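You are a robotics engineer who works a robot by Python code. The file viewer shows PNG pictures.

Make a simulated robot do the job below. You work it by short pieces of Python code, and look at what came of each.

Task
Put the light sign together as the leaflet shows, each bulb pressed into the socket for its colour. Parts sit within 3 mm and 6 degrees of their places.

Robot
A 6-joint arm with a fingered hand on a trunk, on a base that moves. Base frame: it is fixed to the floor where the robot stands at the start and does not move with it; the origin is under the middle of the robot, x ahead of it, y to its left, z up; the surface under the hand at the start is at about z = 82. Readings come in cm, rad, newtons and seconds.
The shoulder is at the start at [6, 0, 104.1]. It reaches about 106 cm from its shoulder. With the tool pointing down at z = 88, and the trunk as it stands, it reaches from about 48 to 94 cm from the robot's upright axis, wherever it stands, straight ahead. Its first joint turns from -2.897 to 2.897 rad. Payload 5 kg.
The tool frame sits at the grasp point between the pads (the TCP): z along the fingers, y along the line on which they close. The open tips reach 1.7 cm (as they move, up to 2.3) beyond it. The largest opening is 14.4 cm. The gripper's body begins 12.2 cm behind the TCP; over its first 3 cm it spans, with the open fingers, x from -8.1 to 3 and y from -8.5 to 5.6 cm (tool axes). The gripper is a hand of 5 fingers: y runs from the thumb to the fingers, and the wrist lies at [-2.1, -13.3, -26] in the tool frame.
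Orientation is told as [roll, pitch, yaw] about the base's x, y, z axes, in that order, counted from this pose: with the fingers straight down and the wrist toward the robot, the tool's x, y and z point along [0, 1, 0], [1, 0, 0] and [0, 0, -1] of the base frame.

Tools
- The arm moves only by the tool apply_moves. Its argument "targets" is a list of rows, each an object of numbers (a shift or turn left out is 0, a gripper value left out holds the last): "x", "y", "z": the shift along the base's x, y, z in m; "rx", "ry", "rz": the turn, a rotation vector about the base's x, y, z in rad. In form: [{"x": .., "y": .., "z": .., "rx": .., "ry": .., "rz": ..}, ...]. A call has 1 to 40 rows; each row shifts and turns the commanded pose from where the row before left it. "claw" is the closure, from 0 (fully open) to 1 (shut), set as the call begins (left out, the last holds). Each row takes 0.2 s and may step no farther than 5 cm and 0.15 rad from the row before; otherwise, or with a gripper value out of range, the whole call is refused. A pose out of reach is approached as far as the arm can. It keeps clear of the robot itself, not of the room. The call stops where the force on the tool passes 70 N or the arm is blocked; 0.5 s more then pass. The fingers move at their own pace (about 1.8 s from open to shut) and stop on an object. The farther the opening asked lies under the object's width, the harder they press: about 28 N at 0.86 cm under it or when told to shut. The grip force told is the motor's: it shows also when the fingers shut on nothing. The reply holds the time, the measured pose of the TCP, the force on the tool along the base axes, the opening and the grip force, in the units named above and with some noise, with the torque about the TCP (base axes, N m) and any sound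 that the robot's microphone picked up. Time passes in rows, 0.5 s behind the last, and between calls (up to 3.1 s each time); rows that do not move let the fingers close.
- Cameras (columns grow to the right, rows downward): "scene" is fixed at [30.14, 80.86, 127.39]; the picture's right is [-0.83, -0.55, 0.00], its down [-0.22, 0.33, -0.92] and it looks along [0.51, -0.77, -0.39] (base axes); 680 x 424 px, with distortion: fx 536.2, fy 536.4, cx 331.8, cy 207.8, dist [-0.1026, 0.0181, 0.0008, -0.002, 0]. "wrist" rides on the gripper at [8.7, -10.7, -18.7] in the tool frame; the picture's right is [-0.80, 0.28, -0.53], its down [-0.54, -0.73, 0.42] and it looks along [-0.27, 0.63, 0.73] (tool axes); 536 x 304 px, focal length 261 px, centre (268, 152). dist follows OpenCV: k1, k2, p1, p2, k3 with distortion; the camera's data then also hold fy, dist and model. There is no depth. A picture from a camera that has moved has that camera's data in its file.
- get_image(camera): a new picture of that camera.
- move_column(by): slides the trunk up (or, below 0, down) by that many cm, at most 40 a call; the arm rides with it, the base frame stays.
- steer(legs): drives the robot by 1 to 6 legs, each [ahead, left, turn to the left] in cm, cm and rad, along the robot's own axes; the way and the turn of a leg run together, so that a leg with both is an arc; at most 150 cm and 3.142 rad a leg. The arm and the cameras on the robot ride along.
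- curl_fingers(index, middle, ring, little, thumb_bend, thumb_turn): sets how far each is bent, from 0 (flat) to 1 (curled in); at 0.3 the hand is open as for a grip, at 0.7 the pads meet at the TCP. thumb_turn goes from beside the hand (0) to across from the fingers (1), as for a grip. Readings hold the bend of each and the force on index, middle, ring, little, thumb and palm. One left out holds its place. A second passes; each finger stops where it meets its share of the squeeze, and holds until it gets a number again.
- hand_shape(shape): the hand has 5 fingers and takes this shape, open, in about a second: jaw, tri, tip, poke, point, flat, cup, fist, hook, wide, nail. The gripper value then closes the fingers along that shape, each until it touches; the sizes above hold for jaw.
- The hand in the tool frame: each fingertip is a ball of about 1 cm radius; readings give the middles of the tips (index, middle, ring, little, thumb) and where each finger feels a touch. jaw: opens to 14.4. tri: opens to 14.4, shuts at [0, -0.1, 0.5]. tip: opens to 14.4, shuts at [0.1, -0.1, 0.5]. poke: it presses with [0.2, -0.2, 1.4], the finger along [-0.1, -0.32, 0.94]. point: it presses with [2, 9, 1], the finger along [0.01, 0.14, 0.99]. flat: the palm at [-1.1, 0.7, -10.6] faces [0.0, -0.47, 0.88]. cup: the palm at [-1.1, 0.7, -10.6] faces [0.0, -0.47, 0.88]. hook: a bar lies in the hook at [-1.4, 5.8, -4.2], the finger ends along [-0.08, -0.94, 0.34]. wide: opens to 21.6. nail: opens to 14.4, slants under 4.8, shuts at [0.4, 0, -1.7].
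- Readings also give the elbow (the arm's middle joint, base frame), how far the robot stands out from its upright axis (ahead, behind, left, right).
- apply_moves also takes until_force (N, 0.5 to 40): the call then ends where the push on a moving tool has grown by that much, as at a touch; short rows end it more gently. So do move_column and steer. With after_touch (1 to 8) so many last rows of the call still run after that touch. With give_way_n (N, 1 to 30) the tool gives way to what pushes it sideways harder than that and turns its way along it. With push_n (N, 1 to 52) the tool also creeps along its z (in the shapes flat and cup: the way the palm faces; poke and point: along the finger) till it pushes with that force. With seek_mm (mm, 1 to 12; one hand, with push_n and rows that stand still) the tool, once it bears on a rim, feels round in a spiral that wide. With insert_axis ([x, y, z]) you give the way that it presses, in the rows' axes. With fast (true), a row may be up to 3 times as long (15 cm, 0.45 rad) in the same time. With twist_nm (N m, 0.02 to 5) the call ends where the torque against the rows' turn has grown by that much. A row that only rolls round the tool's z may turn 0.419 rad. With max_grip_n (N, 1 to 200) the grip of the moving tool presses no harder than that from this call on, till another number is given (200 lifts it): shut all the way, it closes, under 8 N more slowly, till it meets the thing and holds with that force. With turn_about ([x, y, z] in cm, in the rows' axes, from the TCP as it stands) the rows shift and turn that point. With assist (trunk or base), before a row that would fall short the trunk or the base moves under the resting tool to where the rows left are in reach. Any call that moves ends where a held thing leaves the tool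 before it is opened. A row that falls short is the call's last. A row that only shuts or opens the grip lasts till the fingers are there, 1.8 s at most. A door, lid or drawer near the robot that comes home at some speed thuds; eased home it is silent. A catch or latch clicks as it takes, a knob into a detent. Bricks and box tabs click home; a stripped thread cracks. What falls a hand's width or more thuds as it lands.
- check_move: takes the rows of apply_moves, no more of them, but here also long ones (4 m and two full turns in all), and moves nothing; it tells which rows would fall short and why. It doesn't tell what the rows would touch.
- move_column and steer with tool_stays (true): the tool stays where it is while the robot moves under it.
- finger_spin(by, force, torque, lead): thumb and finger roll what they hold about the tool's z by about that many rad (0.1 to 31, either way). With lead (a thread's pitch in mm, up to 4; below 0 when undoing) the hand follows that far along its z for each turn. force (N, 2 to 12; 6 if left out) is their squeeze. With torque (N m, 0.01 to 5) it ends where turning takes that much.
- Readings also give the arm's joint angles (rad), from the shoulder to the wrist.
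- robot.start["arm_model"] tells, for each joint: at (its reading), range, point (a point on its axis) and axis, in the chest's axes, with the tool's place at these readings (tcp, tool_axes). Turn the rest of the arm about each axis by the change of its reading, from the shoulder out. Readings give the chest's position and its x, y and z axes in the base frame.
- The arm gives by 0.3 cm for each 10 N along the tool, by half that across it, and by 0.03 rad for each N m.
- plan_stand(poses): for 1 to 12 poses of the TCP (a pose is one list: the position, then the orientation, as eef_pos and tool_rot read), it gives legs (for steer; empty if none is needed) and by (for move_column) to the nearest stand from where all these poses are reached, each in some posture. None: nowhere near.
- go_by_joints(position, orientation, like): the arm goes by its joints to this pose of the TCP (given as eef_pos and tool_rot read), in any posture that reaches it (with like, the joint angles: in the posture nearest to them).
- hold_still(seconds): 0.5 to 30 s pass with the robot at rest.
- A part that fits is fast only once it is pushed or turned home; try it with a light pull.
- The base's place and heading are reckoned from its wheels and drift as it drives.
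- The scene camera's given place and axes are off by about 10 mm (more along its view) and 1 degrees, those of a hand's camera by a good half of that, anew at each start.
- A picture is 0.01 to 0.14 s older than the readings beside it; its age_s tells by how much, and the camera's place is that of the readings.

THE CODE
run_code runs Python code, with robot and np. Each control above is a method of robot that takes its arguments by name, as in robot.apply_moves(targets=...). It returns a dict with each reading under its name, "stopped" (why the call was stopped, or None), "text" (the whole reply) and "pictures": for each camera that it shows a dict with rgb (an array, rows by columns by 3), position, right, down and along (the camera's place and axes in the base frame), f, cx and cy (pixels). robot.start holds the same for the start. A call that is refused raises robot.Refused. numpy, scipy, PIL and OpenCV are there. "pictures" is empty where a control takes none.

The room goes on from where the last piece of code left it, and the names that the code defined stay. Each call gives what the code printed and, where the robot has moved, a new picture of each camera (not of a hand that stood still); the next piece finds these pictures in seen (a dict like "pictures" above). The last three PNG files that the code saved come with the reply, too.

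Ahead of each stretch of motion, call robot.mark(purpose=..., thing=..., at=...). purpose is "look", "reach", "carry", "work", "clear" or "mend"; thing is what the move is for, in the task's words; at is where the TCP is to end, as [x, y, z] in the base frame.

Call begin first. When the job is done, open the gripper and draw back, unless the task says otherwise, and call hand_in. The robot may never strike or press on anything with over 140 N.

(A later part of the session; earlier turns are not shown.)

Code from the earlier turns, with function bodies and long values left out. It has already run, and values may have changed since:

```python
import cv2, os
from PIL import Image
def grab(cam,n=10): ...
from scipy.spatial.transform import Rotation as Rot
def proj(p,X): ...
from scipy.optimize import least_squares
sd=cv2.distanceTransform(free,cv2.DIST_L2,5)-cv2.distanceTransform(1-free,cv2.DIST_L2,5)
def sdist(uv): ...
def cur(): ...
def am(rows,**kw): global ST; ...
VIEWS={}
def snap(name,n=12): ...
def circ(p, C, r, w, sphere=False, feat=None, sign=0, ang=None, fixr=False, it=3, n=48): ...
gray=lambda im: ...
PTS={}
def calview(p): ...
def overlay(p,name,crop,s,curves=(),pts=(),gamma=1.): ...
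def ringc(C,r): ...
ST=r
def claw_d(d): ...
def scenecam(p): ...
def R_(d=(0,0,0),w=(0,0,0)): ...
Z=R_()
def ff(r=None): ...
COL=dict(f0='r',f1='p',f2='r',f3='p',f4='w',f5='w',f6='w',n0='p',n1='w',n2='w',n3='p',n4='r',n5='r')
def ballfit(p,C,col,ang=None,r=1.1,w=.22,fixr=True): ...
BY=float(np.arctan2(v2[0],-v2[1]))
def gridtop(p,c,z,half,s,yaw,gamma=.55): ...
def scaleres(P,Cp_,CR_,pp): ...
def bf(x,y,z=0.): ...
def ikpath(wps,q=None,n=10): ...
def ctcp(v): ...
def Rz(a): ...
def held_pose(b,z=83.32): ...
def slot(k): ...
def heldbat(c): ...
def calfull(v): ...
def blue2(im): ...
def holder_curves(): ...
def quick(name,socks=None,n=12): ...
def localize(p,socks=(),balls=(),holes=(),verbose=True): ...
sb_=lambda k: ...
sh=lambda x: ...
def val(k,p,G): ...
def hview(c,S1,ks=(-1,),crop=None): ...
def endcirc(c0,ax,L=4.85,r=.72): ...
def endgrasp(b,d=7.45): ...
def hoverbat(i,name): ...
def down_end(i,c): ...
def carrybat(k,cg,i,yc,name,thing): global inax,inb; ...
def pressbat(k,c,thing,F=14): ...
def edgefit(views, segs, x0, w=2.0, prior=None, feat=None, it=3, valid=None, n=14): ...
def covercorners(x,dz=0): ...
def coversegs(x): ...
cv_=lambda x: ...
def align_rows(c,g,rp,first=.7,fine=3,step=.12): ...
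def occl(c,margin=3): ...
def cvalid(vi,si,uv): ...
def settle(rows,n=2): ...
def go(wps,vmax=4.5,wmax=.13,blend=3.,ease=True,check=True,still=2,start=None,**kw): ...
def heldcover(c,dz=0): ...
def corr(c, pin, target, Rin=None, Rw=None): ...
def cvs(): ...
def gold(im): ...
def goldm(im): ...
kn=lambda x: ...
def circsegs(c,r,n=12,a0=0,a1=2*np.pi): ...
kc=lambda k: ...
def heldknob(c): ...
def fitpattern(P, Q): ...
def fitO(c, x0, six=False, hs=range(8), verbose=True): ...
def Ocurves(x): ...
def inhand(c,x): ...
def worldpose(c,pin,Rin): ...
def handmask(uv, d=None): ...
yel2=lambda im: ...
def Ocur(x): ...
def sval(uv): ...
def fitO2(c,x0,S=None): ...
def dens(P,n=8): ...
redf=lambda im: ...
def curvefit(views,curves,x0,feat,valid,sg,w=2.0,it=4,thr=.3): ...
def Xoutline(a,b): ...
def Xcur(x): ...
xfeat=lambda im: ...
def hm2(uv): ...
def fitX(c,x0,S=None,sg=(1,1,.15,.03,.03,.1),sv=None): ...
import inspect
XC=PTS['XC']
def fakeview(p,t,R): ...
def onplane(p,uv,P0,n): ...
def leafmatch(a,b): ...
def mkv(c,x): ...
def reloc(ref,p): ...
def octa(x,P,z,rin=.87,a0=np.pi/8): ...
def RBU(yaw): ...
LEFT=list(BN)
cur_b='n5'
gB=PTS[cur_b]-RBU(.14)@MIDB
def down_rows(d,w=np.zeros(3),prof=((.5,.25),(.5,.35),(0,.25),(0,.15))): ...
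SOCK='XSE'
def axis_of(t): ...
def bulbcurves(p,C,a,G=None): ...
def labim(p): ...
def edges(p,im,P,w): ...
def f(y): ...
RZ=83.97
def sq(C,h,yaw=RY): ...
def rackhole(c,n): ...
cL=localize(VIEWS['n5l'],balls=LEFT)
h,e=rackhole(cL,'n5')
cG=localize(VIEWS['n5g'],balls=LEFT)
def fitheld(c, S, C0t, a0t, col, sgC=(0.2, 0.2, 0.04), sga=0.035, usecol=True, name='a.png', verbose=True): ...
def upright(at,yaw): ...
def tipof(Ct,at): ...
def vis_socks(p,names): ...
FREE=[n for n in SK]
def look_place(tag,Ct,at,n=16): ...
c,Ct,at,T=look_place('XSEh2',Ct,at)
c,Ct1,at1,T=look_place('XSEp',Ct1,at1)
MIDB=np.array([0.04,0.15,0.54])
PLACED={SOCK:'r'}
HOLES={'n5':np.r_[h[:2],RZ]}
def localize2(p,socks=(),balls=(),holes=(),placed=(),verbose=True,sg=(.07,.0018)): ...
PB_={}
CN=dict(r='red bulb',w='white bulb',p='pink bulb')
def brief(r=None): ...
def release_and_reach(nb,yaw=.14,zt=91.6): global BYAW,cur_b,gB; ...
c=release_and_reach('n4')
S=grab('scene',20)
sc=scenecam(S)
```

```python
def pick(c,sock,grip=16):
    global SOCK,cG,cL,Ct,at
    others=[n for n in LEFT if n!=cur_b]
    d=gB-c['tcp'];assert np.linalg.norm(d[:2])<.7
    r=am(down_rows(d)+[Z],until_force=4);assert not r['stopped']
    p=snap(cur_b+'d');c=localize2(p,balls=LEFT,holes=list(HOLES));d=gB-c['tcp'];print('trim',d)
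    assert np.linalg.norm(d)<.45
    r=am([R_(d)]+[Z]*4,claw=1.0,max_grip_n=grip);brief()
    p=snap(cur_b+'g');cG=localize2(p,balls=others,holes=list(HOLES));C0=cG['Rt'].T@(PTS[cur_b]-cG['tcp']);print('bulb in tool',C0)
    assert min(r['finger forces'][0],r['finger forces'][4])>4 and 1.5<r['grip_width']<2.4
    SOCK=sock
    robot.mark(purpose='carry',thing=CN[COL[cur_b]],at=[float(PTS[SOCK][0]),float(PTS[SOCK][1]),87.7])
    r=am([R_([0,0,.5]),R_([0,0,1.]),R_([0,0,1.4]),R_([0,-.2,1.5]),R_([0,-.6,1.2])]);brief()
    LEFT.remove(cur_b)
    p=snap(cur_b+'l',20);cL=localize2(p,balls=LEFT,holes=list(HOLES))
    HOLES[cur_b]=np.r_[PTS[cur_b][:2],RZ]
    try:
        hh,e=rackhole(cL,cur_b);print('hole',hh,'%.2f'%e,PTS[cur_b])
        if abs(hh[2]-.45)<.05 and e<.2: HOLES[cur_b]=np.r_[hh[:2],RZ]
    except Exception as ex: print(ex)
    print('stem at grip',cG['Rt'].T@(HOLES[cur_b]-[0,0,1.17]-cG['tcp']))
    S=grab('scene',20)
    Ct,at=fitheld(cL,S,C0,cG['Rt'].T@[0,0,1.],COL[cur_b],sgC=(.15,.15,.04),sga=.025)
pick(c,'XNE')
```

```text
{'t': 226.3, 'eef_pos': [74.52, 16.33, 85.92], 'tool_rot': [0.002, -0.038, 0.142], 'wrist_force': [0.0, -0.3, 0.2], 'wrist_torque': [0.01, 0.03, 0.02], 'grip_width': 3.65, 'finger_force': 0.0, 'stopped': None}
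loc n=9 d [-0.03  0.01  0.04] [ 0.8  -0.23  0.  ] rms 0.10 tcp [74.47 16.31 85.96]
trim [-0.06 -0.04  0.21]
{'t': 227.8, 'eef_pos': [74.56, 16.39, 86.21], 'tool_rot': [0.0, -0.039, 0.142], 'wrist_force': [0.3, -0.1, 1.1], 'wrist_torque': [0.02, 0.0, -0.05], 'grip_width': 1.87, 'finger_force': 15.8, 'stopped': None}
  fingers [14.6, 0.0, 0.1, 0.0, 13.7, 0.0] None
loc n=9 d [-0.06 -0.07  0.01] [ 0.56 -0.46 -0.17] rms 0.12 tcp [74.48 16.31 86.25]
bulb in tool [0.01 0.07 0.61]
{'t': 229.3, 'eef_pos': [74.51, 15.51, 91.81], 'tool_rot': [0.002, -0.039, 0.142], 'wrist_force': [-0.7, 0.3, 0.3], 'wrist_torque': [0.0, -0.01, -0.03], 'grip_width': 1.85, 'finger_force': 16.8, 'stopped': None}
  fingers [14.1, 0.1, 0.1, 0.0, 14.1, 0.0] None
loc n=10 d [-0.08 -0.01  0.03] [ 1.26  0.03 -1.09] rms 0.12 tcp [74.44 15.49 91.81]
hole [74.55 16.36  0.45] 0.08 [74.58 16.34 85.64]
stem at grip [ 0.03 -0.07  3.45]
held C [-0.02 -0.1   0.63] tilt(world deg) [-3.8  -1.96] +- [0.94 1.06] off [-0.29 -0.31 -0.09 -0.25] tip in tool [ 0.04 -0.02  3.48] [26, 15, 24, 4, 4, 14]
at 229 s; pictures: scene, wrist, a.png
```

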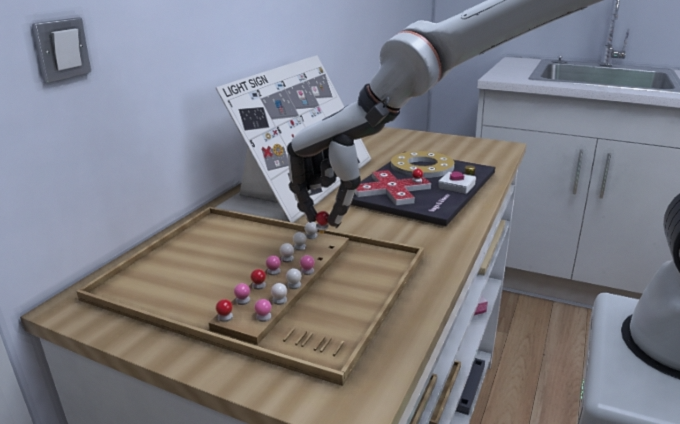

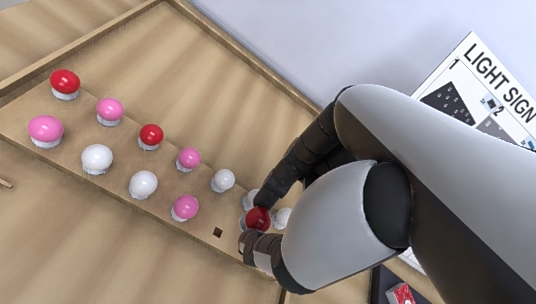

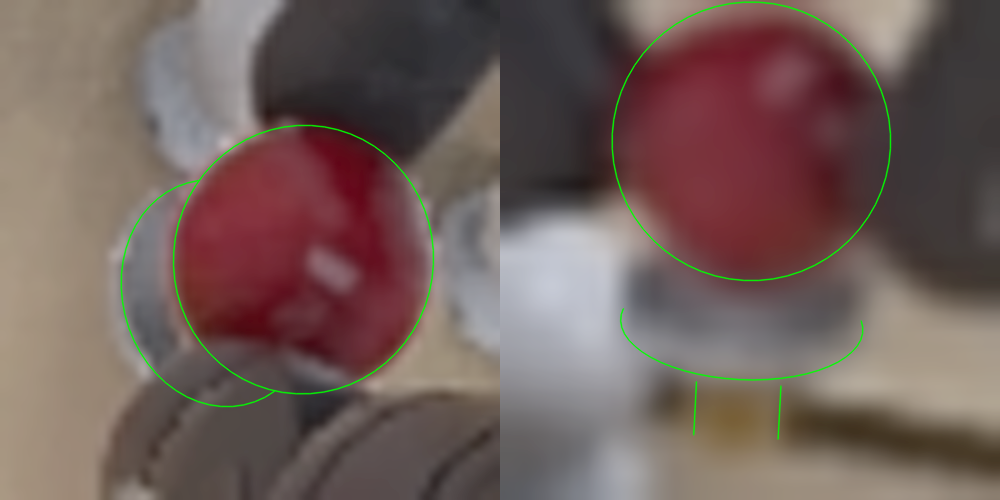

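```python
PB_['XSE']=PTS['XSE']+[0,0,1.7]
def look_place(tag,n=14,upd=True):
    global Ct,at,cP,T
    p=snap(tag,n); cP=c=localize2(p,socks=[n for n in FREE if n!=SOCK],placed=[n for n in PLACED if n[0]=='O'])
    S=grab('scene',16)
    C1,a1=fitheld(c,S,Ct,at,'r',sgC=(.05,.05,.03),sga=.008,usecol=False,name='b.png')
    if upd: Ct=C1
    T=c['tcp']+c['Rt']@tipof(C1,at);print('tip',T,'err',PTS[SOCK]-T)
    sc=scenecam(S);u=np.round(proj(sc,PTS[SOCK])).astype(int)
    overlay(sc,'a.png',(u[0]-15,u[1]-22,u[0]+15,u[1]+8),16,curves=[ringc(PTS[SOCK],.8),ringc(T,.35)],gamma=.7)
    return PTS[SOCK]-T
def carry(yaw=.02,zt=92.6):
    Rp=upright(at,yaw);gH=PTS[SOCK]+[0,0,.8]-Rp@tipof(Ct,at)
    p1=cur()[0];u=(gH-p1)*[1,1,0];u/=np.linalg.norm(u)
    go([(np.r_[(p1+6*u)[:2],zt],None),(np.r_[(gH-1.5*u)[:2],zt],Rp),(gH,Rp)],blend=2.5);brief()
    e=look_place(SOCK+'h');assert np.linalg.norm(e[:2])<.7
    dz=e[2]+.3
    am([R_([e[0]*.45,e[1]*.45,dz/2])]*2+[Z]*2);brief()
    return look_place(SOCK+'h2')
e=carry()
```

```text
{'t': 232.7, 'eef_pos': [82.18, -20.85, 89.73], 'tool_rot': [-0.023, 0.026, 0.023], 'wrist_force': [-0.4, -0.6, 0.2], 'wrist_torque': [-0.01, -0.03, -0.02], 'grip_width': 1.74, 'finger_force': 16.5, 'stopped': None}
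  fingers [14.5, 0.1, 0.0, 0.0, 14.6, 0.0] None
loc n=3 d [-0.03 -0.05  0.05] [-0.03  0.18  0.74] rms 0.04 tcp [ 82.19 -20.83  89.78]
held C [ 0.01 -0.04  0.61] tilt(world deg) [-0.29 -0.05] +- [0.44 0.45] off [ 0.27 -0.44 -0.   -0.05] tip in tool [0.08 0.05 3.45] [27, 25, 5, 5, 15]
tip [ 82.14 -20.84  86.32] err [-0.07 -0.04 -0.91]
{'t': 233.5, 'eef_pos': [82.19, -20.84, 89.09], 'tool_rot': [-0.024, 0.026, 0.024], 'wrist_force': [-0.2, -0.3, 0.7], 'wrist_torque': [0.01, 0.0, 0.03], 'grip_width': 1.74, 'finger_force': 15.4, 'stopped': None}
  fingers [14.5, 0.0, 0.0, 0.0, 14.5, 0.0] None
loc n=3 d [-0.03  0.02  0.04] [ 0.39 -0.08 -0.23] rms 0.05 tcp [ 82.07 -20.88  89.15]
held C [ 0.01 -0.05  0.59] tilt(world deg) [-0.22  0.08] +- [0.44 0.45] off [ 0.19 -0.11  0.   -0.1 ] tip in tool [0.07 0.04 3.44] [26, 25, 5, 4, 16]
tip [ 82.02 -20.89  85.7 ] err [ 0.05  0.02 -0.29]
at 234 s; pictures: scene, wrist, b.png, a.png
```

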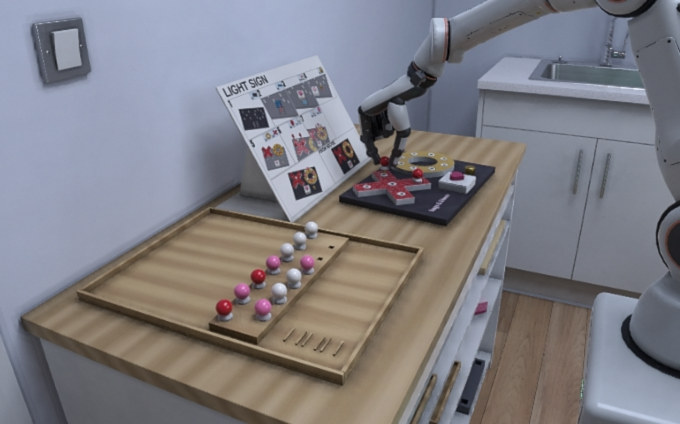

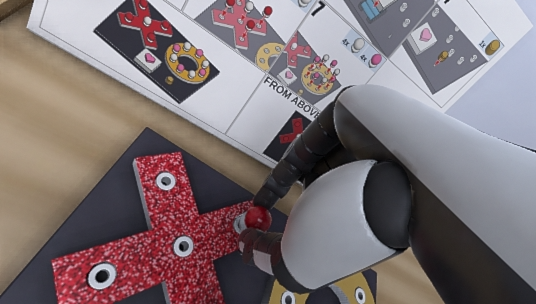

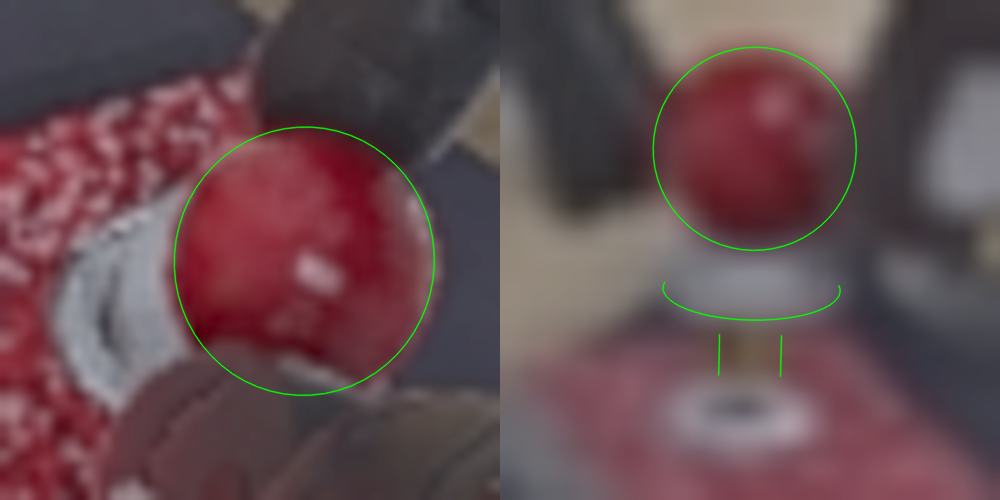

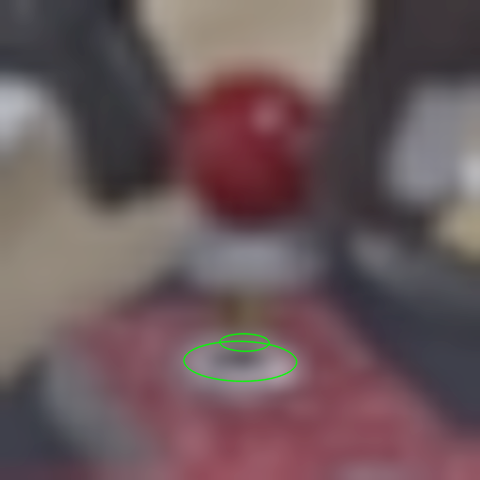

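```python
def insert(e,f1=3.5):
    p0=cur()[0];thing=CN[COL[cur_b]]
    robot.mark(purpose='work',thing=thing,at=[float(p0[0]+e[0]),float(p0[1]+e[1]),float(p0[2]+e[2]-1.2)])
    tot=-e[2]+.45
    r=am([R_([e[0],e[1],-.1])]+[R_([0,0,-(tot-.1)/4])]*4,until_force=f1);brief()
    e2=look_place(SOCK+'d',upd=False)
    if e2[2]<.25: print('NOT ENTERED');return False
    rest=1.17-e2[2]+.42;k=int(np.ceil(rest/.17));lat=np.clip(e2[:2],-.1,.1)*.5
    r=am([R_([lat[0]/2,lat[1]/2,-rest/k])]*2+[R_([0,0,-rest/k])]*(k-2),until_force=13);brief()
    e3=look_place(SOCK+'p',upd=False)
    ok='snap' in str(r.get('heard'))
    if ok: FREE.remove(SOCK);PLACED[SOCK]=COL[cur_b];PB_[SOCK]=PTS[SOCK]+[0,0,1.7]
    print('SNAPPED' if ok else 'NO SNAP');return ok
ok=insert(e+[.02,.015,0])
```

```text
{'t': 234.9, 'eef_pos': [82.11, -20.78, 88.37], 'tool_rot': [-0.023, 0.028, 0.024], 'wrist_force': [-0.6, -0.7, 1.1], 'wrist_torque': [-0.01, 0.03, -0.05], 'grip_width': 1.74, 'finger_force': 16.1, 'stopped': None}
  fingers [14.4, 0.1, 0.0, 0.0, 14.9, 0.0] None
loc n=3 d [ 0.02 -0.05  0.07] [ 0.22 -0.04  0.06] rms 0.03 tcp [ 82.13 -20.85  88.46]
held C [ 0.03 -0.05  0.58] tilt(world deg) [-0.15  0.02] +- [0.44 0.45] off [ 0.22 -0.36  0.   -0.12] tip in tool [0.09 0.04 3.43] [26, 25, 2, 4, 13]
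tip [ 82.07 -20.84  85.03] err [-0.   -0.04  0.38]
{'t': 236.9, 'eef_pos': [82.14, -20.9, 87.85], 'tool_rot': [-0.025, 0.025, 0.025], 'wrist_force': [-2.1, -0.9, 12.2], 'wrist_torque': [-0.03, 0.1, -0.02], 'grip_width': 1.83, 'finger_force': 16.4, 'stopped': None}
  fingers [14.4, 0.1, 0.0, 0.1, 18.8, 0.1] None
loc n=3 d [0.02 0.09 0.03] [ 0.29 -0.03 -0.32] rms 0.04 tcp [ 82.16 -20.84  87.88]
held C [-0.02 -0.02  0.57] tilt(world deg) [-0.46  0.09] +- [0.44 0.45] off [ 0.05 -0.26  0.   -0.39] tip in tool [0.04 0.07 3.42] [26, 24, 2, 5, 15]
tip [ 82.13 -20.89  84.46] err [-0.06  0.01  0.96]
NO SNAP
at 237 s; pictures: scene, wrist, b.png, a.png
```

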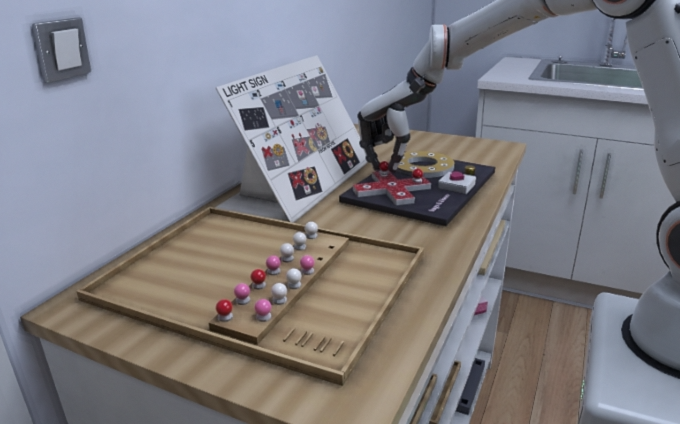

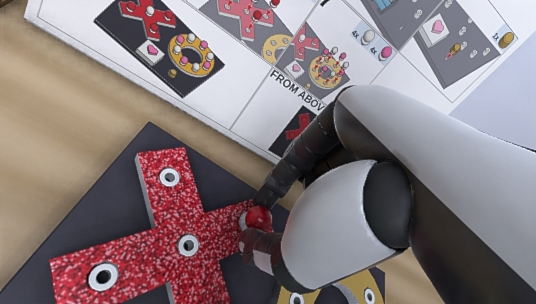

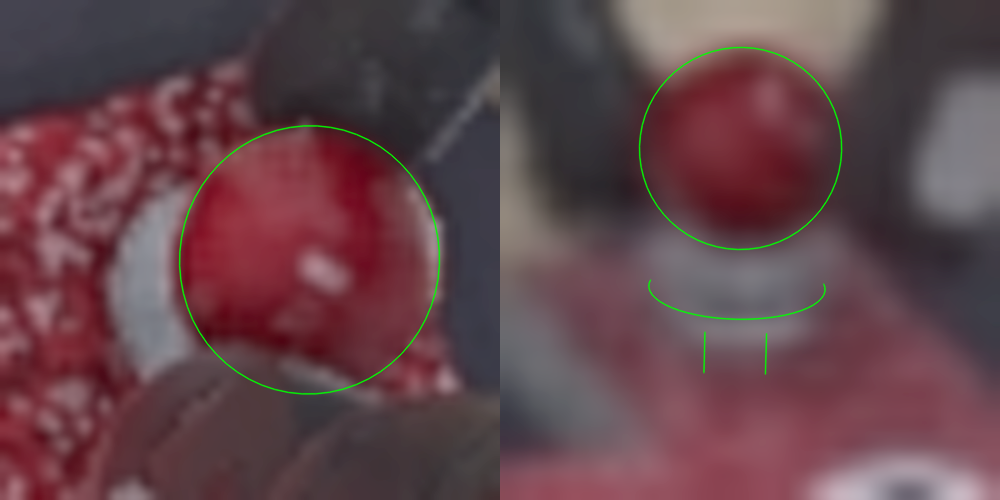

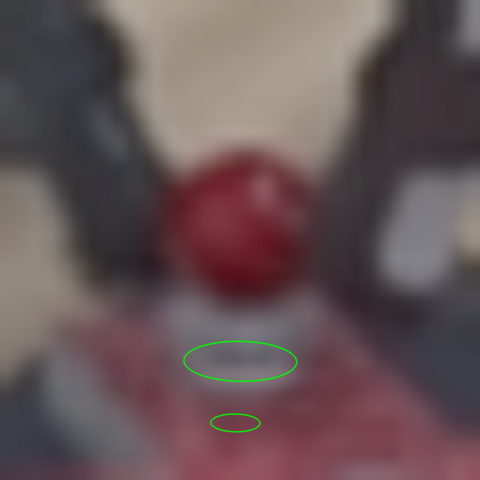

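```python
r=am([R_([-.02,0,-.12])]*4,until_force=8);brief()
e3=look_place(SOCK+'p2',upd=False)
```

```text
{'t': 238.0, 'eef_pos': [82.07, -20.82, 87.36], 'tool_rot': [-0.025, 0.025, 0.023], 'wrist_force': [-2.3, -0.2, 12.7], 'wrist_torque': [0.03, 0.17, 0.0], 'grip_width': 1.84, 'finger_force': 15.6, 'stopped': None}
  fingers [14.0, 0.1, 0.0, 0.0, 19.2, 0.0] snap
loc n=3 d [ 0.09 -0.    0.08] [ 0.26 -0.    0.37] rms 0.03 tcp [ 82.19 -20.88  87.48]
held C [-0.01 -0.03  0.57] tilt(world deg) [-0.23  0.15] +- [0.44 0.45] off [ 0.44 -0.5   0.   -0.2 ] tip in tool [0.05 0.06 3.42] [26, 25, 4, 4, 13]
tip [ 82.16 -20.91  84.06] err [-0.09  0.04  1.35]
at 238 s; pictures: scene, wrist, b.png, a.png
```

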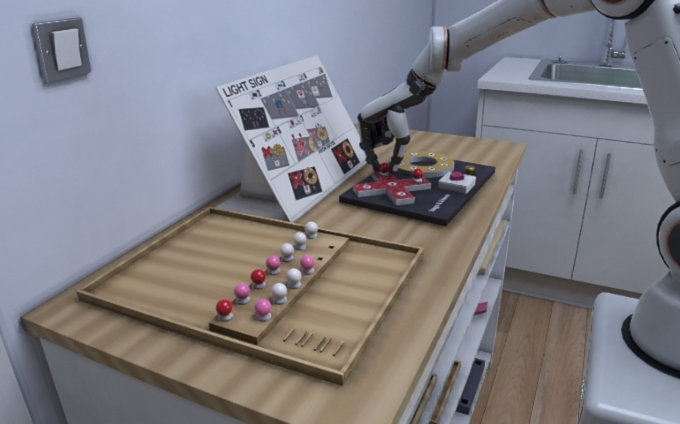

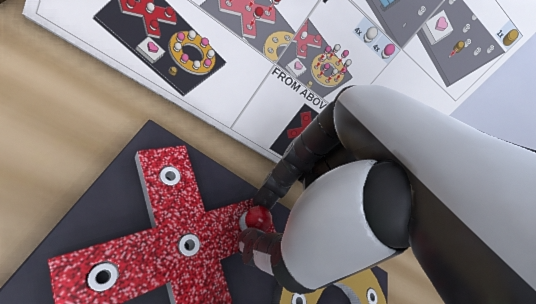

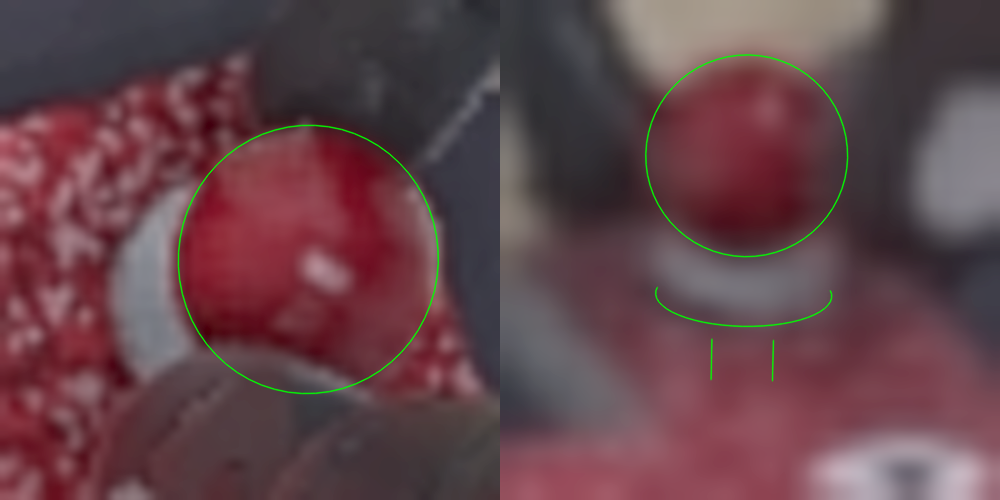

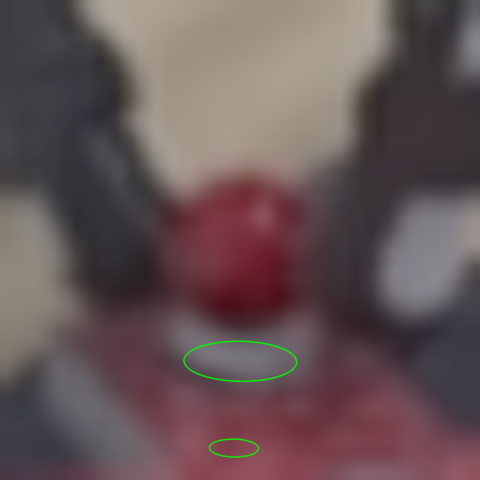

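```python
FREE.remove(SOCK);PLACED[SOCK]='r';PB_[SOCK]=PTS[SOCK]+[0,0,1.7]
c=release_and_reach('f2')
cpick=c
xs=[]
for nm,sk in (('XSEh',['XNW','XNE','XC','XSW']),('XSEh2',['XNW','XNE','XC','XSW']),('XSEd',['XNW','XNE','XC','XSW']),('XNEh',['XNW','XC','XSW']),('XNEh2',['XNW','XC','XSW'])):
    q=localize2(VIEWS[nm],socks=sk,verbose=False)
    x,e,n,cov=curvefit([q],lambda x:Xcur(x)[:1],np.r_[XC[:2],85.36,0,0,BY],xfeat,lambda vi,uv:(sdist(uv)>5)&(np.linalg.norm(uv-[252,222],axis=1)>27)&(uv[:,1]<299)&(np.linalg.norm(uv-[275,190],axis=1)>22)&(np.linalg.norm(uv-[255,250],axis=1)>25),np.array([.3,.3,.03,.002,.002,.02]))
    print(nm,x[:3],x[3:]*57.3,e,n);xs.append(x)
XW=np.mean(xs,0)
m=(sdist(np.stack(np.meshgrid(np.arange(536),np.arange(304)),-1).reshape(-1,2).astype(float))<=0).reshape(304,536)
im=VIEWS['XNEh']['rgb'].astype(np.uint8).copy();im[m]=im[m]//2+np.array([0,90,0],np.uint8);Image.fromarray(cv2.resize(im,None,fx=2,fy=2)).save('a.png')
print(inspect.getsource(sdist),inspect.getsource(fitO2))
```

```text
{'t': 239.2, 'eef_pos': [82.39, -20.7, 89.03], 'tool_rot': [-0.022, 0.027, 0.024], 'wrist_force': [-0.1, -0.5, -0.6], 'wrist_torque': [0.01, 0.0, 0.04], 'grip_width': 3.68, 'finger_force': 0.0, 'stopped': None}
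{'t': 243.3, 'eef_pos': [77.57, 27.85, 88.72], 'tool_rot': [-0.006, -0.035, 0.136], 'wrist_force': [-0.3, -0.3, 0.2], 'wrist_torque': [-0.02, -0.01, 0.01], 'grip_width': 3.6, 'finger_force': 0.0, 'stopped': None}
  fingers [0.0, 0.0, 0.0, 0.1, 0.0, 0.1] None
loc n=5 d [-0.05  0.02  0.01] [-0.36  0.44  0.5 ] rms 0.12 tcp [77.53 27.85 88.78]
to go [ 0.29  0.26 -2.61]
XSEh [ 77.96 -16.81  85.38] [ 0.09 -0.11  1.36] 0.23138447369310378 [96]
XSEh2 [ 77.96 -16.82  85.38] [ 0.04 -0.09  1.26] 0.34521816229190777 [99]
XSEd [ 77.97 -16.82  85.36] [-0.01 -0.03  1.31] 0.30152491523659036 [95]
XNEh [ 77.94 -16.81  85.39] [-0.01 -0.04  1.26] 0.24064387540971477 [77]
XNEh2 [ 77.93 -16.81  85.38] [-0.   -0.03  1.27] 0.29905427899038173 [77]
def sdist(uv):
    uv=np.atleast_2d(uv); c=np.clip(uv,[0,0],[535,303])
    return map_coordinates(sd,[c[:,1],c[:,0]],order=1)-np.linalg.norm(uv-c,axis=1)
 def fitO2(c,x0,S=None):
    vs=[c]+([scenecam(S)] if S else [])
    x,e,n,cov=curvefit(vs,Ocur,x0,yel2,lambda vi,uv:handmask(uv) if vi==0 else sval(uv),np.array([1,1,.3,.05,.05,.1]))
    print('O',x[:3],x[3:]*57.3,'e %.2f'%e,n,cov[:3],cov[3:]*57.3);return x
at 243 s; pictures: scene, wrist, a.png
```

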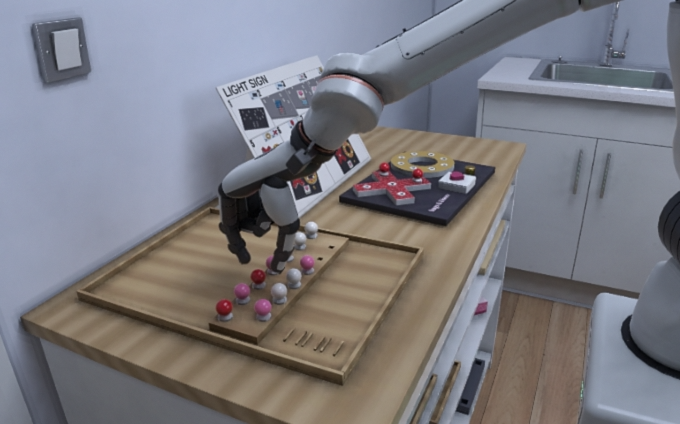

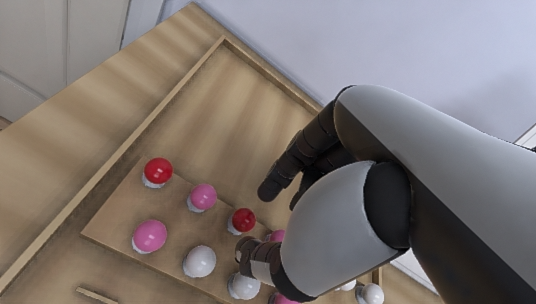

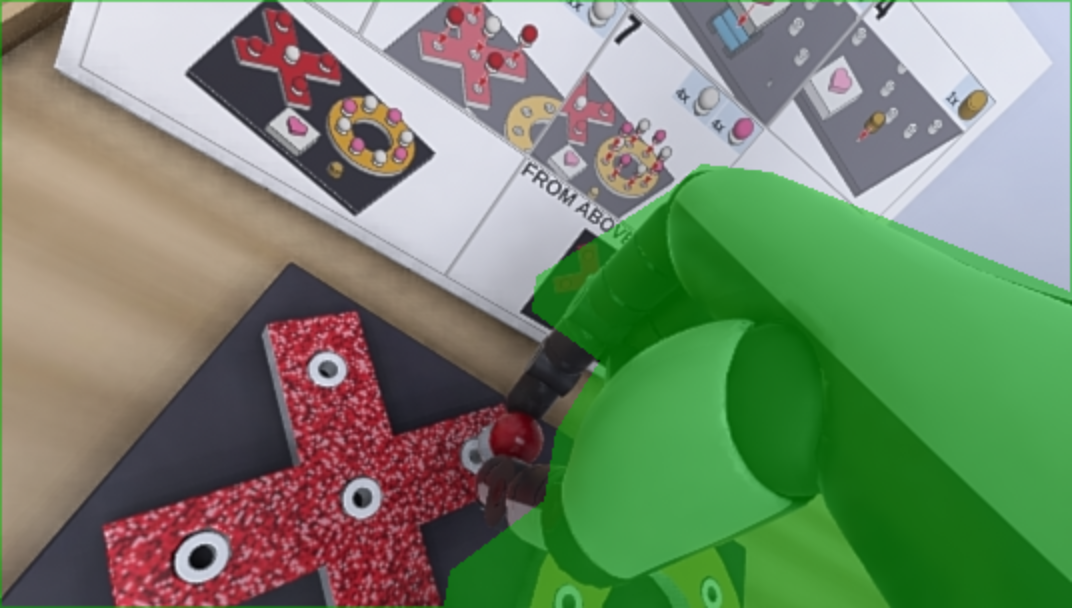

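```python
poly=np.array([(252,198),(266,168),(300,122),(333,96),(344,83),(375,82),(540,147),(540,310),(450,310),(412,252),(382,270),(314,299),(290,297),(272,284),(243,276),(232,252),(234,238),(242,228),(256,226),(262,206)],np.int32)
mm=np.zeros((304,536),np.uint8);cv2.fillPoly(mm,[poly],1)
sd_old=sd
sd=cv2.distanceTransform(1-mm,cv2.DIST_L2,5)-cv2.distanceTransform(mm,cv2.DIST_L2,5)
ims=[]
for nm in ('XNEh','f2h'):
    im=VIEWS[nm]['rgb'].astype(np.uint8).copy();cv2.polylines(im,[poly],True,(0,255,0));ims.append(im)
Image.fromarray(cv2.resize(np.vstack(ims),None,fx=1.5,fy=1.5)).save('m.png')
c=localize2(VIEWS['f2h'],balls=LEFT,holes=list(HOLES))
pick(c,'XSW')
```

```text
loc n=4 d [-0.04  0.02  0.01] [-0.39  0.33  1.02] rms 0.11 tcp [77.54 27.85 88.78]
{'t': 244.7, 'eef_pos': [77.76, 28.23, 86.08], 'tool_rot': [-0.005, -0.033, 0.138], 'wrist_force': [0.5, 1.0, 0.5], 'wrist_torque': [0.01, 0.0, 0.03], 'grip_width': 3.6, 'finger_force': 0.1, 'stopped': None}
loc n=4 d [-0.01  0.03  0.03] [-0.25  0.39  0.84] rms 0.09 tcp [77.78 28.25 86.12]
trim [ 0.05 -0.15  0.05]
{'t': 246.2, 'eef_pos': [77.86, 28.1, 86.06], 'tool_rot': [-0.007, -0.035, 0.135], 'wrist_force': [1.1, 0.0, 0.7], 'wrist_torque': [0.0, 0.0, 0.05], 'grip_width': 2.22, 'finger_force': 15.6, 'stopped': None}
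  fingers [14.3, 0.1, 0.1, 0.0, 14.5, 0.0] None
loc n=4 d [ 0.02 -0.05  0.02] [-0.42  0.39  1.62] rms 0.10 tcp [77.83 28.04 86.12]
bulb in tool [0.11 0.17 0.49]
{'t': 247.6, 'eef_pos': [77.83, 27.11, 91.65], 'tool_rot': [-0.002, -0.038, 0.138], 'wrist_force': [0.0, -0.1, 0.1], 'wrist_torque': [0.01, -0.01, 0.04], 'grip_width': 2.21, 'finger_force': 15.8, 'stopped': None}
  fingers [14.4, 0.1, 0.1, 0.0, 14.3, 0.0] None
loc n=5 d [ 0.03 -0.02  0.08] [-0.39  0.44  0.61] rms 0.12 tcp [77.85 27.07 91.7 ]
hole [77.97 28.19  0.45] 0.09 [77.99 28.17 85.64]
stem at grip [0.15 0.05 3.32]
held C [ 0.05 -0.    0.51] tilt(world deg) [-4.27 -2.12] +- [1.01 1.02] off [-0.4  -0.58 -0.37 -0.05] tip in tool [0.14 0.12 3.35] [27, 15, 23, 5, 5, 13]
at 248 s; pictures: scene, wrist, m.png, a.png
```

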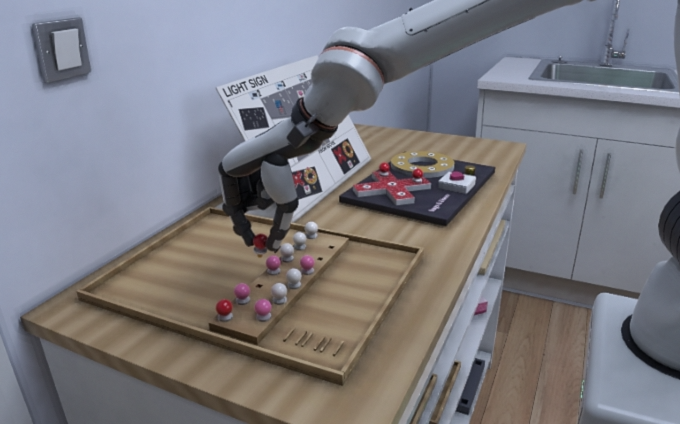

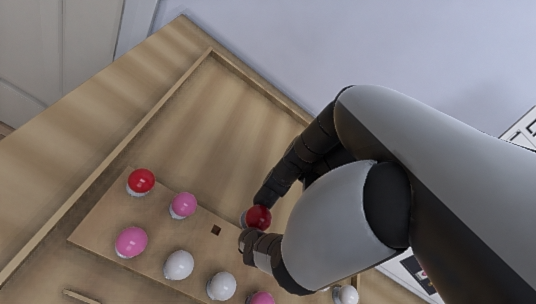

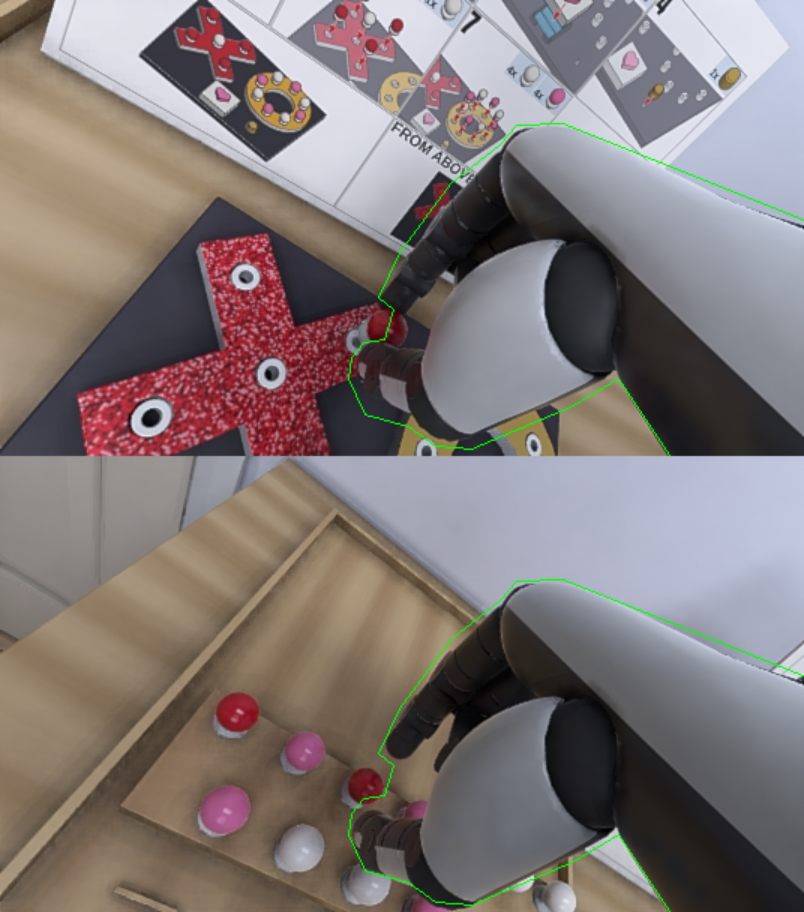

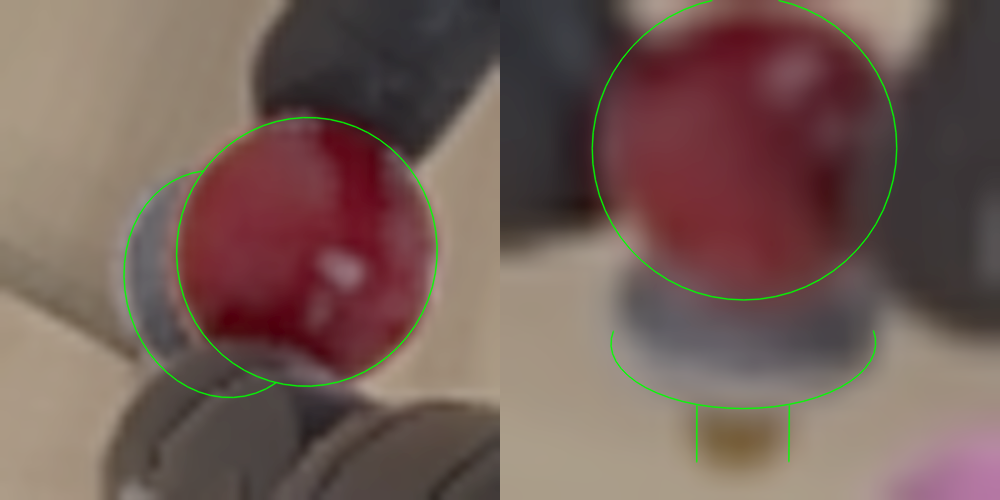

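```python
MIDB=np.array([0.04,0.03,0.55])
def localize3(p,socks=(),placed=(),curves=(),verbose=True):
    q=localize2(p,socks=socks,placed=placed,verbose=False);c=calview(p);X=[];U=[];W=[]
    for n in vis_socks(p,socks):
        if any(np.linalg.norm(proj(q,PTS[n])-proj(q,PB_[m]))<22 for m in PB_): continue
        C,r,e=circ(q,PTS[n],.4,.22,feat=gray,sign=1)
        if abs(r-.4)<.06 and e<.03: X.append(PTS[n]);U.append(proj(q,C));W.append(.15)
    for n in placed:
        uv=proj(q,PB_[n])
        if not(17<uv[0]<519 and 17<uv[1]<287) or sdist(uv)[0]<12 or np.linalg.norm(uv-[256,216])<28: continue
        C,r,e=ballfit(q,PB_[n],PLACED[n],r=1.14,fixr=False)
        if abs(r-1.14)<.08 and e<.035: X.append(PB_[n]);U.append(proj(q,C));W.append(.4)
    X=np.array(X).reshape(-1,3);U=np.array(U).reshape(-1,2);W=np.array(W)[:,None]
    x=np.r_[q['tcp']-c['tcp'],Rot.from_matrix(q['Rt']@c['Rt'].T).as_rotvec()]
    for it in range(3):
        q=mkv(c,x);E=[]
        for P,feat in curves:
            im=feat(p['rgb'].astype(np.float32));im=im[...,None] if im.ndim==2 else im
            e,nn,gm,ok=edges(q,np.repeat(im,3,2).astype(np.float32) if im.shape[2]==1 else im,P,2.2 if it==0 else 1.5);uv=proj(q,P)
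            ok&=(sdist(uv)>3)&(np.linalg.norm(uv-[252,218],axis=1)>21)&(uv[:,1]<300)&(uv[:,0]>3)
            for m in PB_:
                for dz in (0,-1.3):
                    B=PB_[m]+[0,0,dz];ok&=np.linalg.norm(uv-proj(q,B),axis=1)>3+1.3*261/((B-q['position'])@q['along'])
            if ok.sum()>5: ok&=gm>.3*np.percentile(gm[ok],80);E.append((P[ok],e[ok],nn[ok]))
        def f(y):
            v=mkv(c,y);R=[y[:3]/.07,y[3:]/.0018]
            if len(X): R.append(((np.atleast_2d(proj(v,X))-U)/W).ravel())
            for P,e,nn in E:
                r=((proj(v,P)-e)*nn).sum(1)/.4;R.append(.55*np.sign(r)*np.sqrt(np.log1p(r*r)))
            return np.concatenate(R)
        x=least_squares(f,x,x_scale=[.06]*3+[.002]*3).x
    q=mkv(c,x)
    if verbose: print('loc3 n=%d'%len(X),[len(e[0]) for e in E],'d',x[:3],x[3:]*1000,'rms %.2f'%(np.sqrt(np.mean((np.atleast_2d(proj(q,X))-U)**2)) if len(X) else 0),'tcp',q['tcp'])
    return q
CURV=[(Xcur(XW)[0],xfeat)]
PBs=dict(PB_);PB_={}
for nm in('XSEh2','XNEh2'):
    localize2(VIEWS[nm],socks=['XNW','XC','XSW']);localize3(VIEWS[nm],curves=CURV)
PB_=PBs
def look_place(tag,n=14,upd=True):
    global Ct,at,cP,T
    p=snap(tag,n); cP=c=localize3(p,socks=[n for n in FREE if n!=SOCK],placed=[n for n in PLACED if PLACED[n]!='r'],curves=CURV)
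    S=grab('scene',16)
    C1,a1=fitheld(c,S,Ct,at,'r',sgC=(.05,.05,.03),sga=.008,usecol=False,name='b.png')
    if upd: Ct=C1
    T=c['tcp']+c['Rt']@tipof(C1,at);print('tip',T,'err',PTS[SOCK]-T)
    sc=scenecam(S);u=np.round(proj(sc,PTS[SOCK])).astype(int)
    overlay(sc,'a.png',(u[0]-15,u[1]-22,u[0]+15,u[1]+8),16,curves=[ringc(PTS[SOCK],.8),ringc(T,.35)],gamma=.7)
    return PTS[SOCK]-T
e=carry()
```

```text
loc n=3 d [0.06 0.01 0.04] [ 0.07 -0.07  0.42] rms 0.04 tcp [ 73.69 -21.3   89.18]
no features
loc3 n=0 [101] d [0.06 0.01 0.02] [-0.28 -0.01  0.06] rms 0.00 tcp [ 73.69 -21.3   89.16]
loc n=3 d [-0.03  0.02  0.04] [ 0.39 -0.08 -0.23] rms 0.05 tcp [ 82.07 -20.88  89.15]
no features
loc3 n=0 [78] d [0.   0.02 0.  ] [ 0.11  0.08 -0.06] rms 0.00 tcp [ 82.1  -20.88  89.11]
{'t': 251.5, 'eef_pos': [73.78, -12.81, 89.42], 'tool_rot': [-0.031, 0.043, 0.019], 'wrist_force': [-0.5, 0.1, 0.1], 'wrist_torque': [0.05, 0.05, -0.02], 'grip_width': 2.05, 'finger_force': 15.8, 'stopped': None}
  fingers [14.0, 0.0, 0.1, 0.1, 14.0, 0.0] None
loc3 n=2 [44] d [-0.01 -0.05  0.11] [-2.05 -0.42 -0.59] rms 0.04 tcp [ 73.69 -12.88  89.61]
held C [ 0.12 -0.03  0.52] tilt(world deg) [-0.04  0.18] +- [0.44 0.45] off [-0.14 -0.45  0.   -0.35] tip in tool [0.2  0.1  3.36] [26, 22, 3, 5, 12]
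tip [ 73.63 -12.79  86.24] err [ 0.07 -0.09 -0.82]
{'t': 252.4, 'eef_pos': [73.75, -12.88, 89.04], 'tool_rot': [-0.031, 0.043, 0.019], 'wrist_force': [0.3, 0.1, -1.0], 'wrist_torque': [-0.01, 0.03, 0.02], 'grip_width': 2.05, 'finger_force': 16.3, 'stopped': None}
  fingers [14.0, 0.0, 0.0, 0.0, 14.0, 0.1] None
loc3 n=2 [40] d [-0.04 -0.06  0.05] [-0.98 -0.15 -1.34] rms 0.04 tcp [ 73.72 -12.91  89.14]
held C [ 0.13 -0.01  0.51] tilt(world deg) [-0.25  0.02] +- [0.44 0.45] off [-0.56 -0.27 -0.    0.12] tip in tool [0.22 0.12 3.35] [20, 23, 5, 5, 15]
tip [ 73.69 -12.8   85.78] err [ 0.02 -0.08 -0.36]
at 252 s; pictures: scene, wrist, b.png, a.png
```

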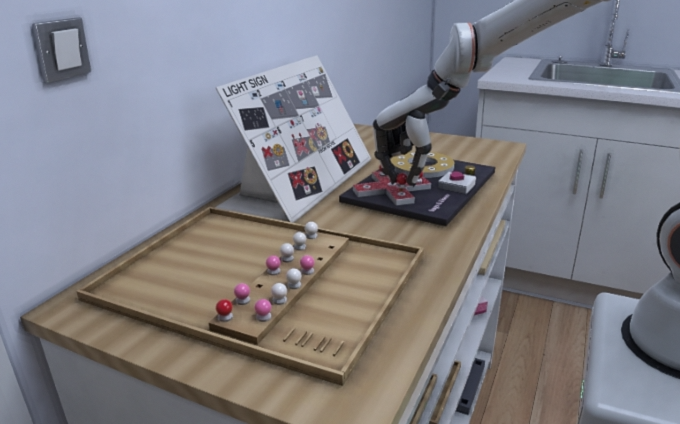

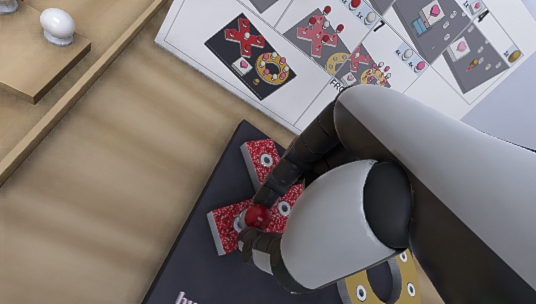

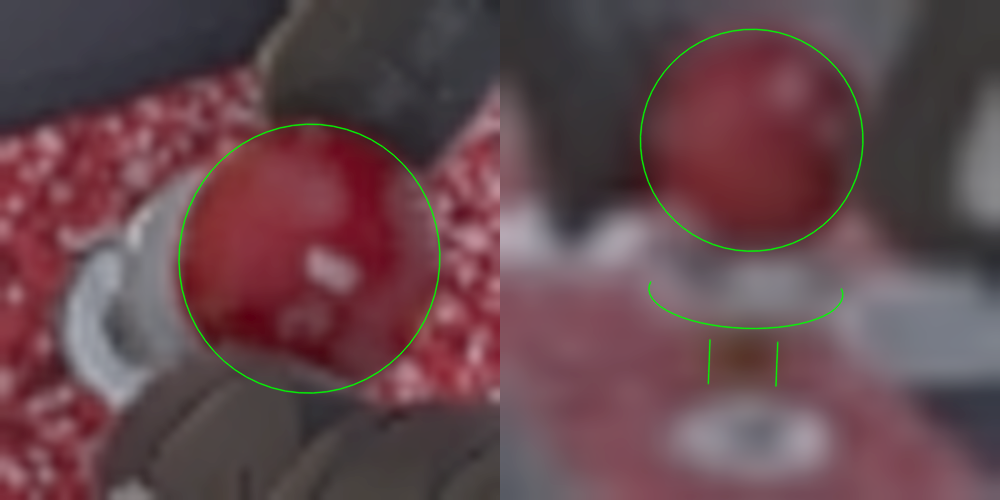

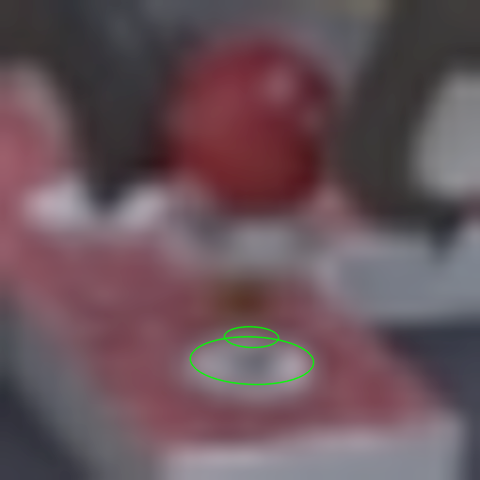

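```python
def insert(e,f1=3.5):
    p0=cur()[0];thing=CN[COL[cur_b]]
    robot.mark(purpose='work',thing=thing,at=[float(p0[0]+e[0]),float(p0[1]+e[1]),float(p0[2]+e[2]-1.3)])
    tot=-e[2]+.47
    r=am([R_([e[0],e[1],-.06])]+[R_([0,0,-(tot-.06)/4])]*4,until_force=f1);brief()
    e2=look_place(SOCK+'d',upd=False)
    if e2[2]<.25: print('NOT ENTERED');return False
    return press(e2)
def press(e2):
    rest=1.17-e2[2]+.8;k=int(np.ceil(rest/.2));lat=np.clip(e2[:2],-.1,.1)*.5
    r=am([R_([lat[0]/2,lat[1]/2,-rest/k])]*2+[R_([0,0,-rest/k])]*(k-2),until_force=18);brief()
    e3=look_place(SOCK+'p',upd=False)
    ok='snap' in str(r.get('heard'))
    if ok: FREE.remove(SOCK);PLACED[SOCK]=COL[cur_b];PB_[SOCK]=PTS[SOCK]+[0,0,1.7]
    print('SNAPPED' if ok else 'NO SNAP');return ok
ok=insert(np.array([-.02,-.11,e[2]]))
```

```text
{'t': 253.8, 'eef_pos': [73.65, -12.95, 88.4], 'tool_rot': [-0.031, 0.042, 0.018], 'wrist_force': [0.2, -0.2, 0.9], 'wrist_torque': [-0.03, 0.03, -0.02], 'grip_width': 2.09, 'finger_force': 16.1, 'stopped': None}
  fingers [14.3, 0.0, 0.0, 0.1, 14.4, 0.0] None
loc3 n=2 [42] d [-0.07 -0.04  0.08] [-0.58 -0.25 -0.13] rms 0.08 tcp [ 73.69 -13.06  88.45]
held C [0.12 0.02 0.49] tilt(world deg) [-0.07  0.07] +- [0.44 0.45] off [-0.07 -0.34  0.    0.05] tip in tool [0.21 0.14 3.34] [24, 25, 2, 4, 15]
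tip [ 73.68 -12.96  85.11] err [0.02 0.07 0.31]
{'t': 255.9, 'eef_pos': [73.89, -12.92, 87.02], 'tool_rot': [-0.033, 0.039, 0.017], 'wrist_force': [2.4, -0.2, 8.2], 'wrist_torque': [-0.01, -0.04, -0.01], 'grip_width': 2.03, 'finger_force': 15.9, 'stopped': None}
  fingers [14.8, 0.0, 0.0, 0.1, 10.5, 0.0] None
loc3 n=2 [37] d [ 0.03 -0.09  0.11] [-1.17 -0.53 -0.16] rms 0.04 tcp [ 73.95 -13.05  87.24]
held C [0.06 0.09 0.48] tilt(world deg) [-0.25  0.27] +- [0.45 0.46] off [ 0.08  0.42 -0.   -0.09] tip in tool [0.14 0.21 3.32] [20, 19, 5, 3, 11]
tip [ 74.04 -13.02  83.91] err [-0.33  0.14  1.51]
NO SNAP
at 256 s; pictures: scene, wrist, b.png, a.png
```

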